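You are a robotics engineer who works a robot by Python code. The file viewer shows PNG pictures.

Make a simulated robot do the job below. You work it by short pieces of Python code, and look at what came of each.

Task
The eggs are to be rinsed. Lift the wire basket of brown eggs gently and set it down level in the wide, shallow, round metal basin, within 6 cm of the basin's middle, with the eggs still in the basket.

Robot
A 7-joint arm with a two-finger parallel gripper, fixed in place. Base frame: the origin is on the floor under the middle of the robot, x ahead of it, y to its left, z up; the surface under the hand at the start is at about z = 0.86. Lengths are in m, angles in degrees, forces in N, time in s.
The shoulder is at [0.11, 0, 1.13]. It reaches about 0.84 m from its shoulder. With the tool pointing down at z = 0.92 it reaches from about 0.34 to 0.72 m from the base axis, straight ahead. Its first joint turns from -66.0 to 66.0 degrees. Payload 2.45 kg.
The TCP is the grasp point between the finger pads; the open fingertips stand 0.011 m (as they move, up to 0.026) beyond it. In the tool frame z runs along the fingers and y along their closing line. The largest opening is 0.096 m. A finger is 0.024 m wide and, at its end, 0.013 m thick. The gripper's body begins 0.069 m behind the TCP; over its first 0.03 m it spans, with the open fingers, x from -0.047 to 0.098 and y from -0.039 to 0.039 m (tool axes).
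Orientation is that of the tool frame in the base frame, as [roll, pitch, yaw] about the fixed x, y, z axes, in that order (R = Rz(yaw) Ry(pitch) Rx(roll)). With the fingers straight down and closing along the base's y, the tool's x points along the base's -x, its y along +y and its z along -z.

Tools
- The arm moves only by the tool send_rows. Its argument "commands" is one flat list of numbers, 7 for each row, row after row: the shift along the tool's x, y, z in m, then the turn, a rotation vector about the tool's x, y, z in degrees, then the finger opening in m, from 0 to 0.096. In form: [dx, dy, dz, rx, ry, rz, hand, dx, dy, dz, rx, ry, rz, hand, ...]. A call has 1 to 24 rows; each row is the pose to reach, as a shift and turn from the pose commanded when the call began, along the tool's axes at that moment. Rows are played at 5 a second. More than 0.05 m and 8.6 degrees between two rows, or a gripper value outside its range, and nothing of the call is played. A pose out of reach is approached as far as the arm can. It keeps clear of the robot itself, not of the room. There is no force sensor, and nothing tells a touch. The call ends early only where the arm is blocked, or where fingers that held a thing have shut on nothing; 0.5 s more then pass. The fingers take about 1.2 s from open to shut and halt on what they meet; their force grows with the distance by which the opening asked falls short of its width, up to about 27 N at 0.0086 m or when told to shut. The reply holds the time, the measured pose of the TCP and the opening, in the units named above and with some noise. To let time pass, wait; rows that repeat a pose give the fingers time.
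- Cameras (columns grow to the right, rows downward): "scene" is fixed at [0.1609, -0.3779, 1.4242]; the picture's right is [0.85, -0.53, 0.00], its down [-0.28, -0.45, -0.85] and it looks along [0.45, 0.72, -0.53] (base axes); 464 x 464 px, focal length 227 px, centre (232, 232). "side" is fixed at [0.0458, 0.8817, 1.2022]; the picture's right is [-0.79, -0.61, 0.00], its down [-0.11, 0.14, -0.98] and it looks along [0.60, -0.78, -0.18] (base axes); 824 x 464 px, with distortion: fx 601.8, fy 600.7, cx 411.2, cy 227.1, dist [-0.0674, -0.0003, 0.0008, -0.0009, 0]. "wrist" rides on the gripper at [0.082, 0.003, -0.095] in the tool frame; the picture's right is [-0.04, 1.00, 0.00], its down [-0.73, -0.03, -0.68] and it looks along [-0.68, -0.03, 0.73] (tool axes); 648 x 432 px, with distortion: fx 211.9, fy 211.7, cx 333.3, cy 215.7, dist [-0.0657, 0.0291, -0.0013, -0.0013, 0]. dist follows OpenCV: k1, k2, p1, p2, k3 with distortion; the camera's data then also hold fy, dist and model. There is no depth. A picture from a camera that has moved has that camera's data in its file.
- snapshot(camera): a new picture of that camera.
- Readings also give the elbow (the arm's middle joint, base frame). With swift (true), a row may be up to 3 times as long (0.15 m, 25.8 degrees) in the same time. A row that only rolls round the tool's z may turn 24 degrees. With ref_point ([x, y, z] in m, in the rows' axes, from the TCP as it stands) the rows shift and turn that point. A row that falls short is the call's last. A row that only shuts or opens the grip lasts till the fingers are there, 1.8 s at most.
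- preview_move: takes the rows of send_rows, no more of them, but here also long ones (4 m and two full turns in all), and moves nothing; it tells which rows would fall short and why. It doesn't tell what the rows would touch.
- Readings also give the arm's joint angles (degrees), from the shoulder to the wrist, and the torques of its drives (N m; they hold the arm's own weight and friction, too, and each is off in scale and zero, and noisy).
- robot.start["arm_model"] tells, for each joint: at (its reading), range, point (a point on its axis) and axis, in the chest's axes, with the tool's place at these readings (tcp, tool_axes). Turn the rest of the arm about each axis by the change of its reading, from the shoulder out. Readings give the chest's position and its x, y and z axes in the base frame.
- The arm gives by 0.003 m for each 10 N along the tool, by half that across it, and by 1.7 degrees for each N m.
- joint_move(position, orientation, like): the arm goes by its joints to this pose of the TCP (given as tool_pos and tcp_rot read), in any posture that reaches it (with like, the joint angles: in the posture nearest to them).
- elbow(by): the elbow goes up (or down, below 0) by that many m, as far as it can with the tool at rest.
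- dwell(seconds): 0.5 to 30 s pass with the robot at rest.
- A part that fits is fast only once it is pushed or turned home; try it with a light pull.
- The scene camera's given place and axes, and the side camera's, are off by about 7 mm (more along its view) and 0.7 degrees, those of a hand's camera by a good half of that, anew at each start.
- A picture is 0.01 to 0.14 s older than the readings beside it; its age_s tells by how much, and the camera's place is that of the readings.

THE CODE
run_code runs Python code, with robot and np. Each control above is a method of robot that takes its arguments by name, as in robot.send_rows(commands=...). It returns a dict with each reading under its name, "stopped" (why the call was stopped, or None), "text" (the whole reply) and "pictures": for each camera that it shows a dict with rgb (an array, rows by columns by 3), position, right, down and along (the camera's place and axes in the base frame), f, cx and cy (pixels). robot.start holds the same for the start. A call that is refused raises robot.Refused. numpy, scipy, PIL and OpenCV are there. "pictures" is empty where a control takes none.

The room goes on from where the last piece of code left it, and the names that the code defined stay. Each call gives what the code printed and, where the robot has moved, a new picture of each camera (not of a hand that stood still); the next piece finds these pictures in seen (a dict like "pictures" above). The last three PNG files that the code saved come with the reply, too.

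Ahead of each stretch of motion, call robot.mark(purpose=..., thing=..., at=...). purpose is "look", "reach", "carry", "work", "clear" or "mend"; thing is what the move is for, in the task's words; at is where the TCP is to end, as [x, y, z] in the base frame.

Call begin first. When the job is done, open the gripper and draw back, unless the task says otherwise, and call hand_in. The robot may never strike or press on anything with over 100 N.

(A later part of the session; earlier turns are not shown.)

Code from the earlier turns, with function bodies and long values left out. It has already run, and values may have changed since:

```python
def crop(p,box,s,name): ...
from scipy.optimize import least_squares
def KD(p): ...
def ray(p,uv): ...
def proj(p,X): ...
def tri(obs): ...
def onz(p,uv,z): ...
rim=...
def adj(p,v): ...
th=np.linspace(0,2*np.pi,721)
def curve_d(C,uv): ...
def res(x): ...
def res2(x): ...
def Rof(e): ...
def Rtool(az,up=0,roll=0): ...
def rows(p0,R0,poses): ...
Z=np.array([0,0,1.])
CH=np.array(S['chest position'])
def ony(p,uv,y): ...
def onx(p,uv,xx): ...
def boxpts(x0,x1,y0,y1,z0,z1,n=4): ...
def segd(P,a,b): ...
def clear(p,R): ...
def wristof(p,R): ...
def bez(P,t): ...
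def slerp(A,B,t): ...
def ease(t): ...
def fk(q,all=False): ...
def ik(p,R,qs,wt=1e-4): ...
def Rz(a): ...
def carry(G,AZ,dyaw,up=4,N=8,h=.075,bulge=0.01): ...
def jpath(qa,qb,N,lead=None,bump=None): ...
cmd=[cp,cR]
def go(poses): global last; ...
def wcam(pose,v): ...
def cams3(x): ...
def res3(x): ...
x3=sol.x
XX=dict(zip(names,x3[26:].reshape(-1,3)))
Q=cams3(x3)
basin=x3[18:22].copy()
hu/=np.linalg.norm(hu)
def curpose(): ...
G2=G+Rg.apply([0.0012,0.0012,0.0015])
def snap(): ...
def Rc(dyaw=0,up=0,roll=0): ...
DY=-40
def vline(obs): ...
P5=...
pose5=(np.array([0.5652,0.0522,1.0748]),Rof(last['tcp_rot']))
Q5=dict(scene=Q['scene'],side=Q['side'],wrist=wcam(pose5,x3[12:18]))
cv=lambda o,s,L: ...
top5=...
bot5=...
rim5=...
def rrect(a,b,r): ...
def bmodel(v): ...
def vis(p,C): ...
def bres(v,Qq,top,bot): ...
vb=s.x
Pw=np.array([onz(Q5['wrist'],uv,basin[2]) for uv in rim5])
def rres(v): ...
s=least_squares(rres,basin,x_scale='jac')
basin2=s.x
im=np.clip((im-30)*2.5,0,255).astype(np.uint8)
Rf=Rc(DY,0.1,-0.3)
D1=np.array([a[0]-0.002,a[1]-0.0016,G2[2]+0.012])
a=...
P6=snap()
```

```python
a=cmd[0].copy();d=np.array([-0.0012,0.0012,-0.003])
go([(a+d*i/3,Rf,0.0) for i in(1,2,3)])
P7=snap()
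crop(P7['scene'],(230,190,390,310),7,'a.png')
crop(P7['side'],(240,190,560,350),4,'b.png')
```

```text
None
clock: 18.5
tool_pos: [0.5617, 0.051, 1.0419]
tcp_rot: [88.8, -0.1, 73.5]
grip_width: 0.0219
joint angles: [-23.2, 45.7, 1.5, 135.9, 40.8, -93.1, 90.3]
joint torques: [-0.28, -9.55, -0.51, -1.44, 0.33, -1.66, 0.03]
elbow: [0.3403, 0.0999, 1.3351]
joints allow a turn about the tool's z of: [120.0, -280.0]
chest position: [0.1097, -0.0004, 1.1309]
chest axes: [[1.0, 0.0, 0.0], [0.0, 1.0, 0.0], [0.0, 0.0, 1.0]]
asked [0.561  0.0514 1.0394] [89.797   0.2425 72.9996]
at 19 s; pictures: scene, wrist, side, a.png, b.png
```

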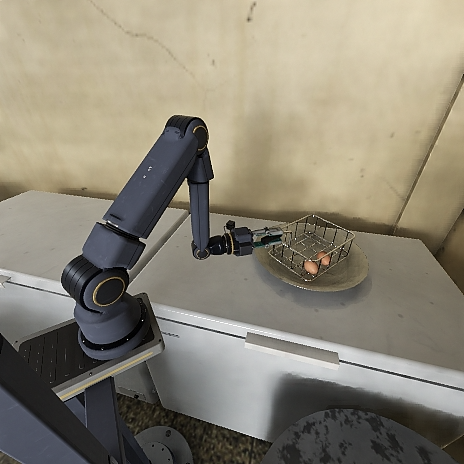

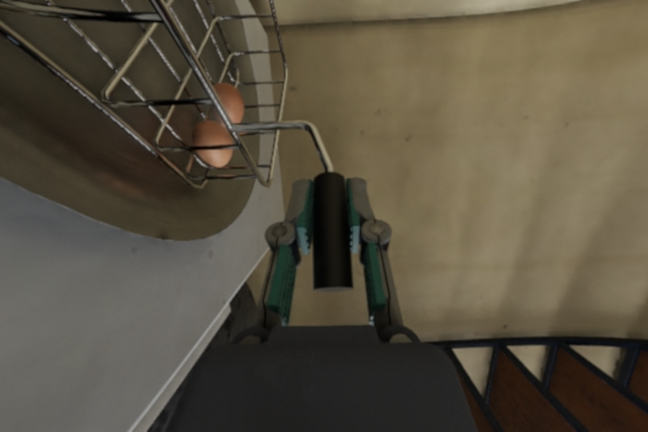

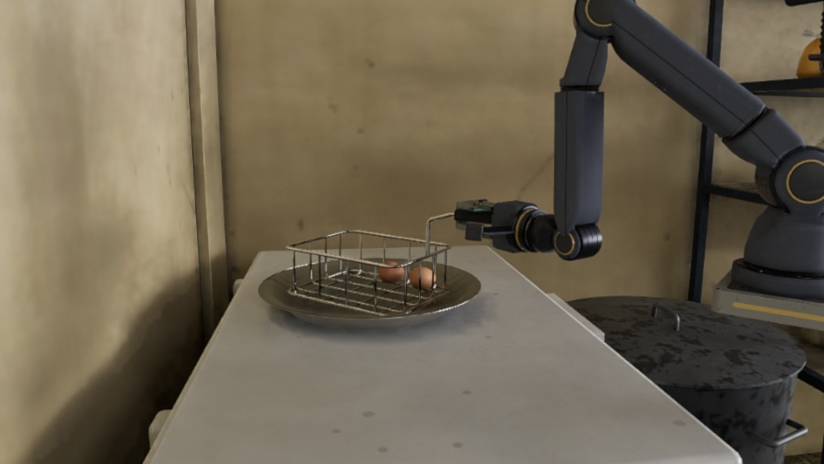

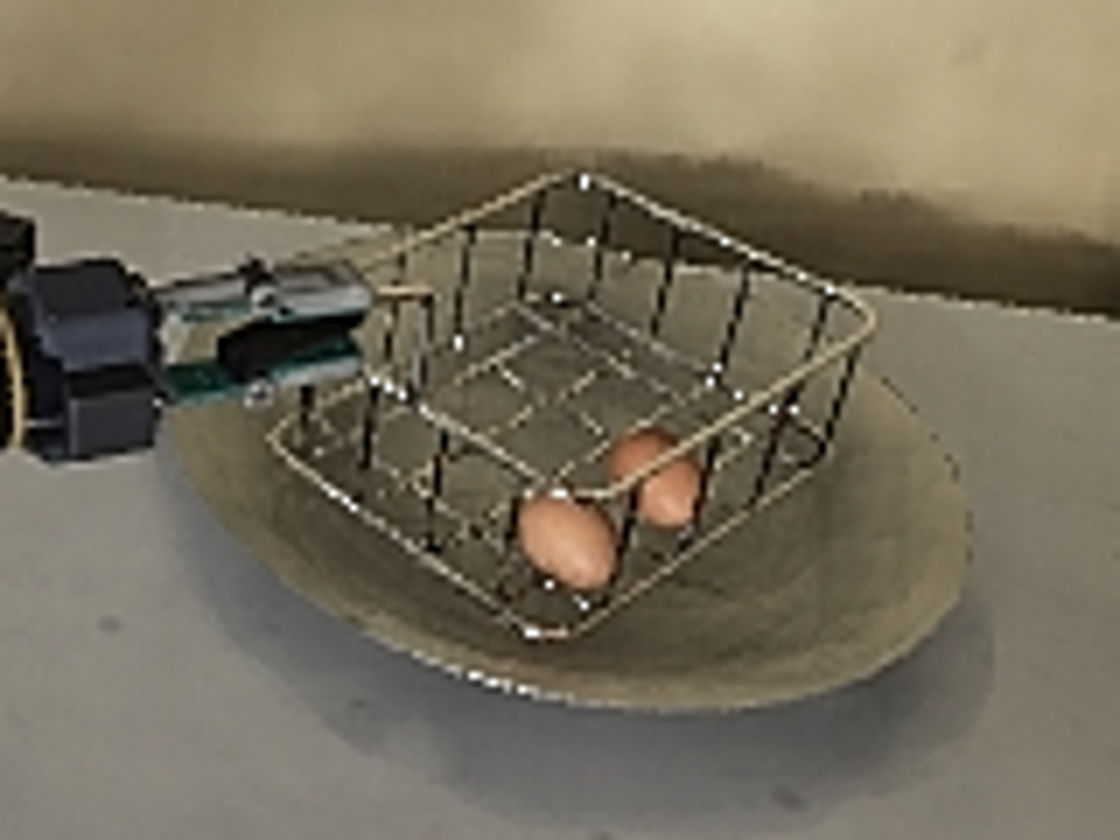

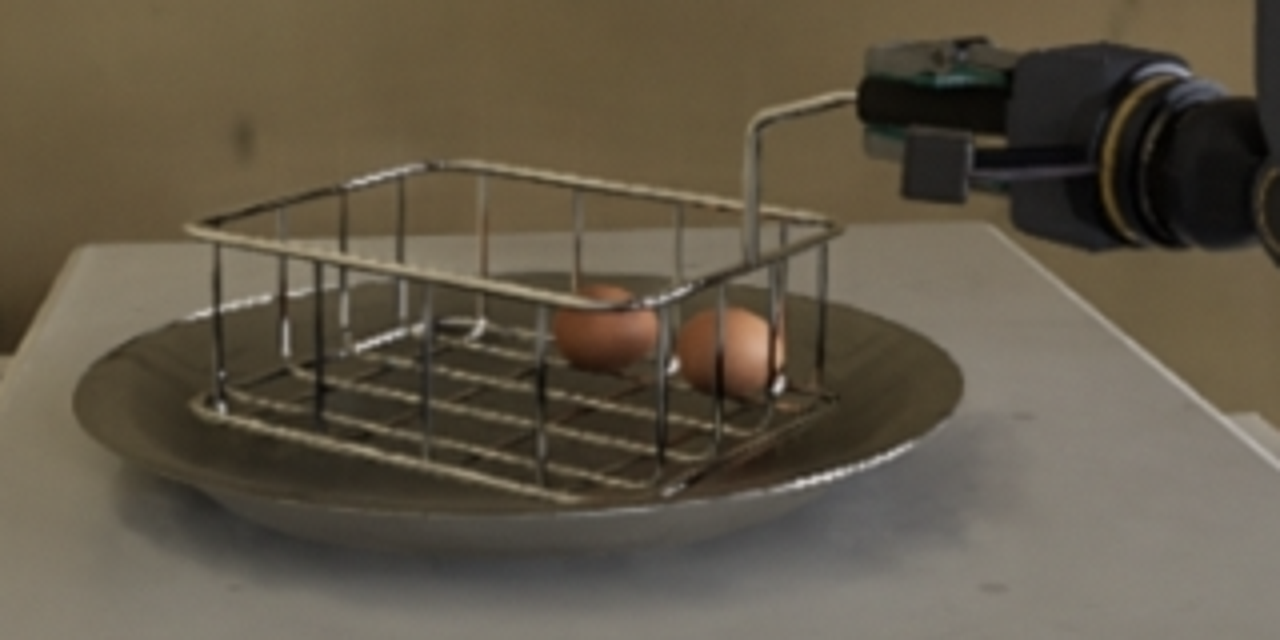

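```python
pn=np.array(last['tool_pos']);Ty=Rz(DY+0.3)
tf=lambda X:Ty.apply(X-np.array([0.3956,0.2977,1.0285]))+pn
segs=[(tf(XX['free']),tf(XX['inner']),.011),(tf(XX['inner']),tf(XX['bend']),.004),(tf(XX['bend']),tf(XX['root']),.004),(tf(XX['nl']),tf(XX['nr']),.005)]
u2=Ty.apply(hu);l2=np.cross(Z,u2)
a=cmd[0].copy()
B=[a,a+0.04*l2-0.022*u2,a+0.07*l2-0.045*u2+0.005*Z,a+0.085*l2-0.06*u2+0.04*Z]
ret=[(bez(B,ease(i/9)),Rf,min(.096,.065+.012*i)) for i in range(1,10)]
for p,R,g in ret: print(p,'clr %.3f'%clear(p,R),'w %.3f'%np.linalg.norm(wristof(p,R)-CH))
r=robot.preview_move(commands=rows(cmd[0],cmd[1],ret));print(r['text'])
if 'every row' in r['text'] and min(clear(p,R) for p,R,g in ret)>0.01:
    robot.mark(purpose='clear',thing='wire basket of brown eggs',at=[float(v) for v in ret[-1][0]])
    go([(a,Rf,g) for g in(.018,.024,.032,.048,.065)])
    if last['grip_width']>0.058: go(ret)
    P8=snap()
    crop(P8['scene'],(230,190,390,310),7,'a.png')
    crop(P8['side'],(240,190,560,350),4,'b.png')
    crop(P8['wrist'],(0,0,420,330),3,'c.png')
```

```text
[0.5584 0.0553 1.0394] clr 0.020 w 0.285
[0.5514 0.0653 1.0397] clr 0.028 w 0.283
[0.5414 0.0789 1.0408] clr 0.037 w 0.281
[0.53   0.0934 1.0438] clr 0.044 w 0.279
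[0.5185 0.1068 1.0495] clr 0.049 w 0.277
[0.5084 0.1176 1.0578] clr 0.053 w 0.274
[0.5006 0.1252 1.0675] clr 0.056 w 0.271
[0.4958 0.1296 1.0759] clr 0.059 w 0.269
[0.4941 0.1311 1.0794] clr 0.060 w 0.269
every row is in reach
None
clock: 21.9
tool_pos: [0.5635, 0.0503, 1.0382]
tcp_rot: [89.9, 0.1, 73.3]
grip_width: 0.0649
joint angles: [-23.1, 45.3, 1.8, 136.0, 41.1, -92.0, 89.8]
joint torques: [-0.13, -9.38, -0.47, -1.7, 0.0, -1.44, -0.01]
elbow: [0.3398, 0.1027, 1.3356]
joints allow a turn about the tool's z of: [120.0, -280.0]
chest position: [0.1097, -0.0004, 1.1309]
chest axes: [[1.0, 0.0, 0.0], [0.0, 1.0, 0.0], [0.0, 0.0, 1.0]]
asked [0.561  0.0514 1.0394] [89.797   0.2425 72.9996]
None
clock: 24.0
tool_pos: [0.4949, 0.1288, 1.0801]
tcp_rot: [90.0, 0.1, 73.3]
grip_width: 0.0954
joint angles: [-34.6, 36.9, 13.8, 140.0, 61.8, -95.5, 82.5]
joint torques: [-0.02, -8.32, -0.16, -1.65, -0.18, -1.43, -0.05]
elbow: [0.2826, 0.1271, 1.3743]
joints allow a turn about the tool's z of: [100.0, -260.0]
chest position: [0.1097, -0.0004, 1.1309]
chest axes: [[1.0, 0.0, 0.0], [0.0, 1.0, 0.0], [0.0, 0.0, 1.0]]
asked [0.4941 0.1311 1.0794] [89.797   0.2425 72.9996]
at 24 s; pictures: scene, wrist, side, a.png, b.png, c.png
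```

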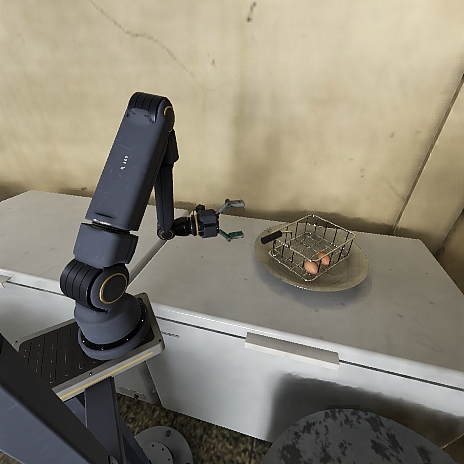

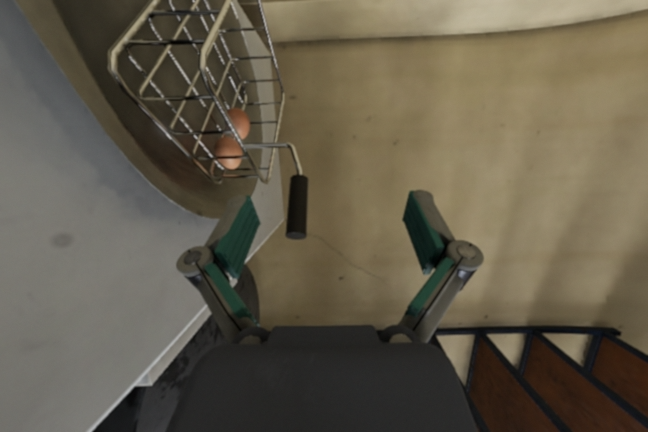

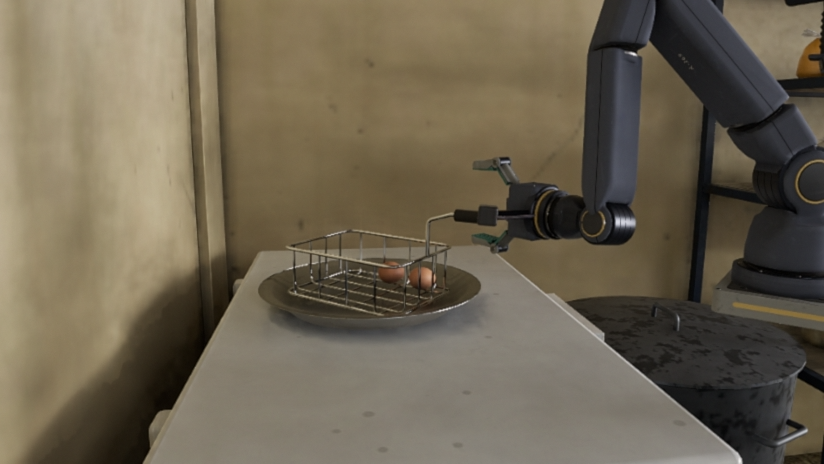

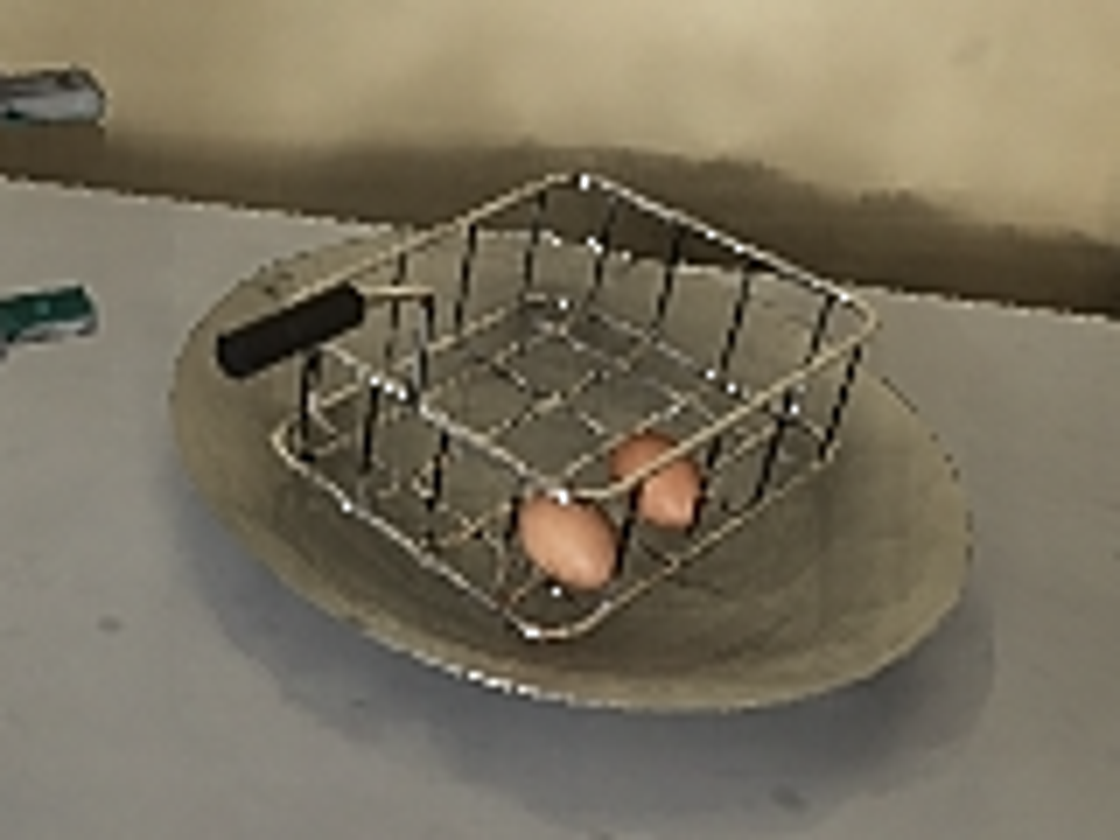

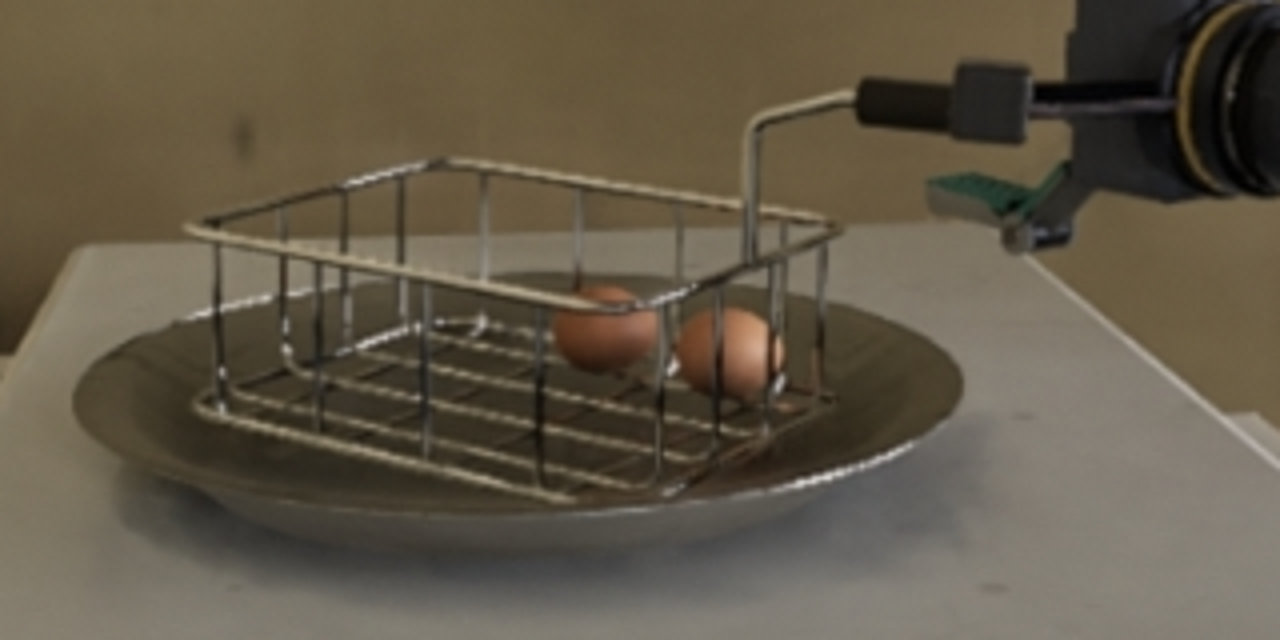

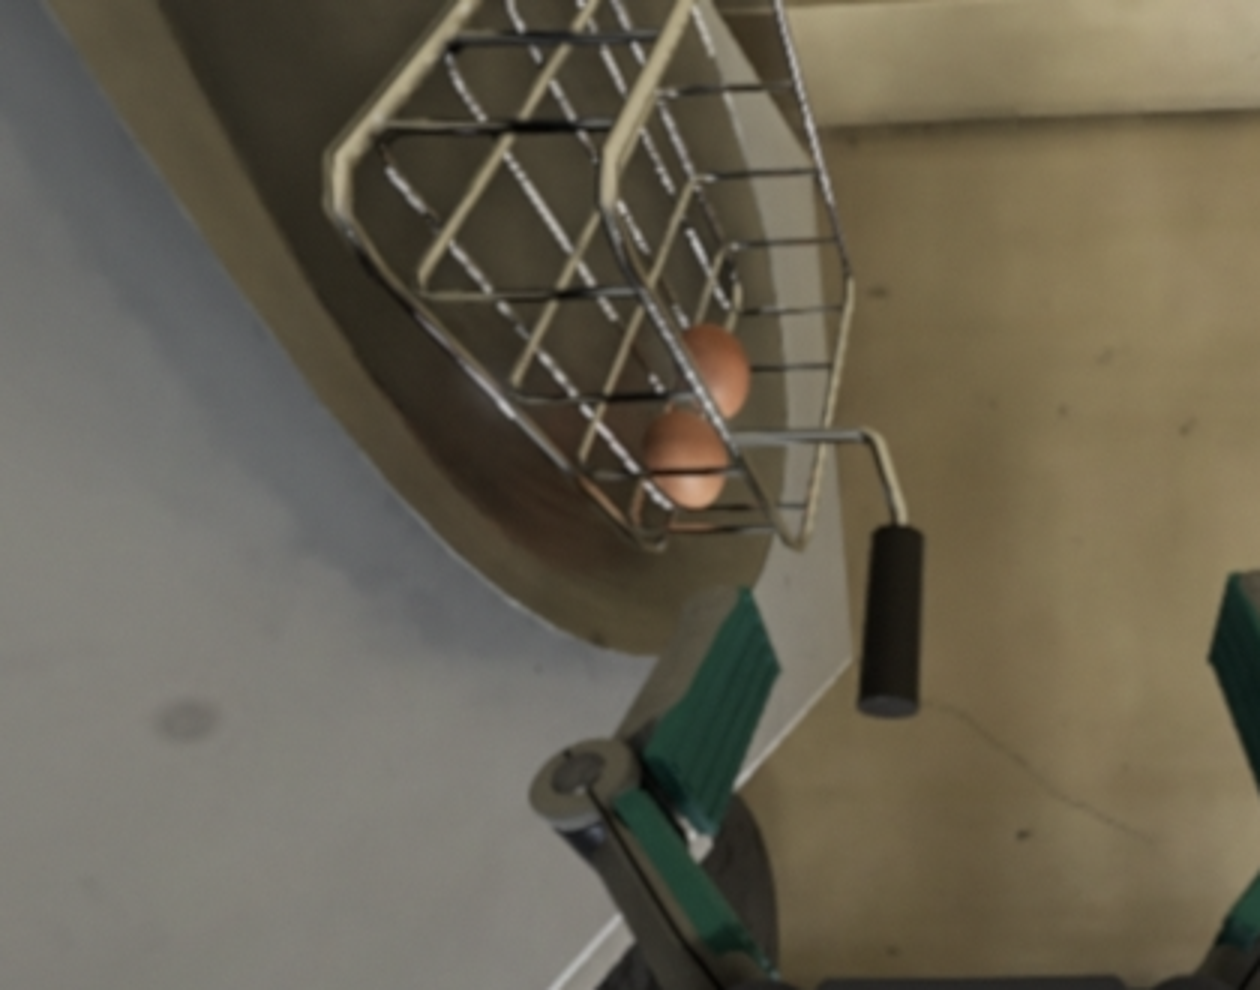

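```python
Q8=dict(scene=Q['scene'],side=Q['side'],wrist=wcam(curpose(),x3[12:18]))
top8=dict(scene=cv((230,190),7,[(400,250),(480,212),(540,184),(660,208),(738,245),(842,297),(875,322),(810,372),(720,425),(650,472),(580,495),(500,452),(402,391)]),
 side=cv((240,190),4,[(188,229),(280,250),(400,271),(540,297),(620,307),(690,290),(780,252),(838,229),(780,213),(620,188),(490,167),(400,171),(280,204)]),
 wrist=cv((0,0),3,[(683,10),(645,90),(612,170),(622,250),(680,360),(740,460),(793,543),(820,470),(838,360),(850,285),(820,170),(783,20)]))
bot8=dict(scene=cv((230,190),7,[(277,440),(346,505),(430,558),(545,634),(620,597),(700,548),(800,478)]),
 side=cv((240,190),4,[(197,408),(280,435),(400,462),(540,493),(720,465),(800,420)]),
 wrist=cv((0,0),3,[(465,10),(400,90),(336,175),(360,250),(440,340),(560,460),(650,547)]))
s=least_squares(lambda v:bres(np.r_[v,vb[6:]],Q8,top8,bot8),vb[:6]-[0,0,.03,0,0,0],x_scale='jac')
print(s.x,np.std(s.fun),'offset',np.linalg.norm(s.x[:2]-basin[:2]),'tilt',np.hypot(*s.x[3:5]))
```

```text
[ 0.7733  0.0656  0.8826 -0.1797 -1.1556  5.4462] 0.5687203440578121 offset 0.003128482481718884 tilt 1.1694583260091855
at 24 s; pictures: none, as the robot has not moved
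```

Request:
hand_in()

```text
Handed in.
```

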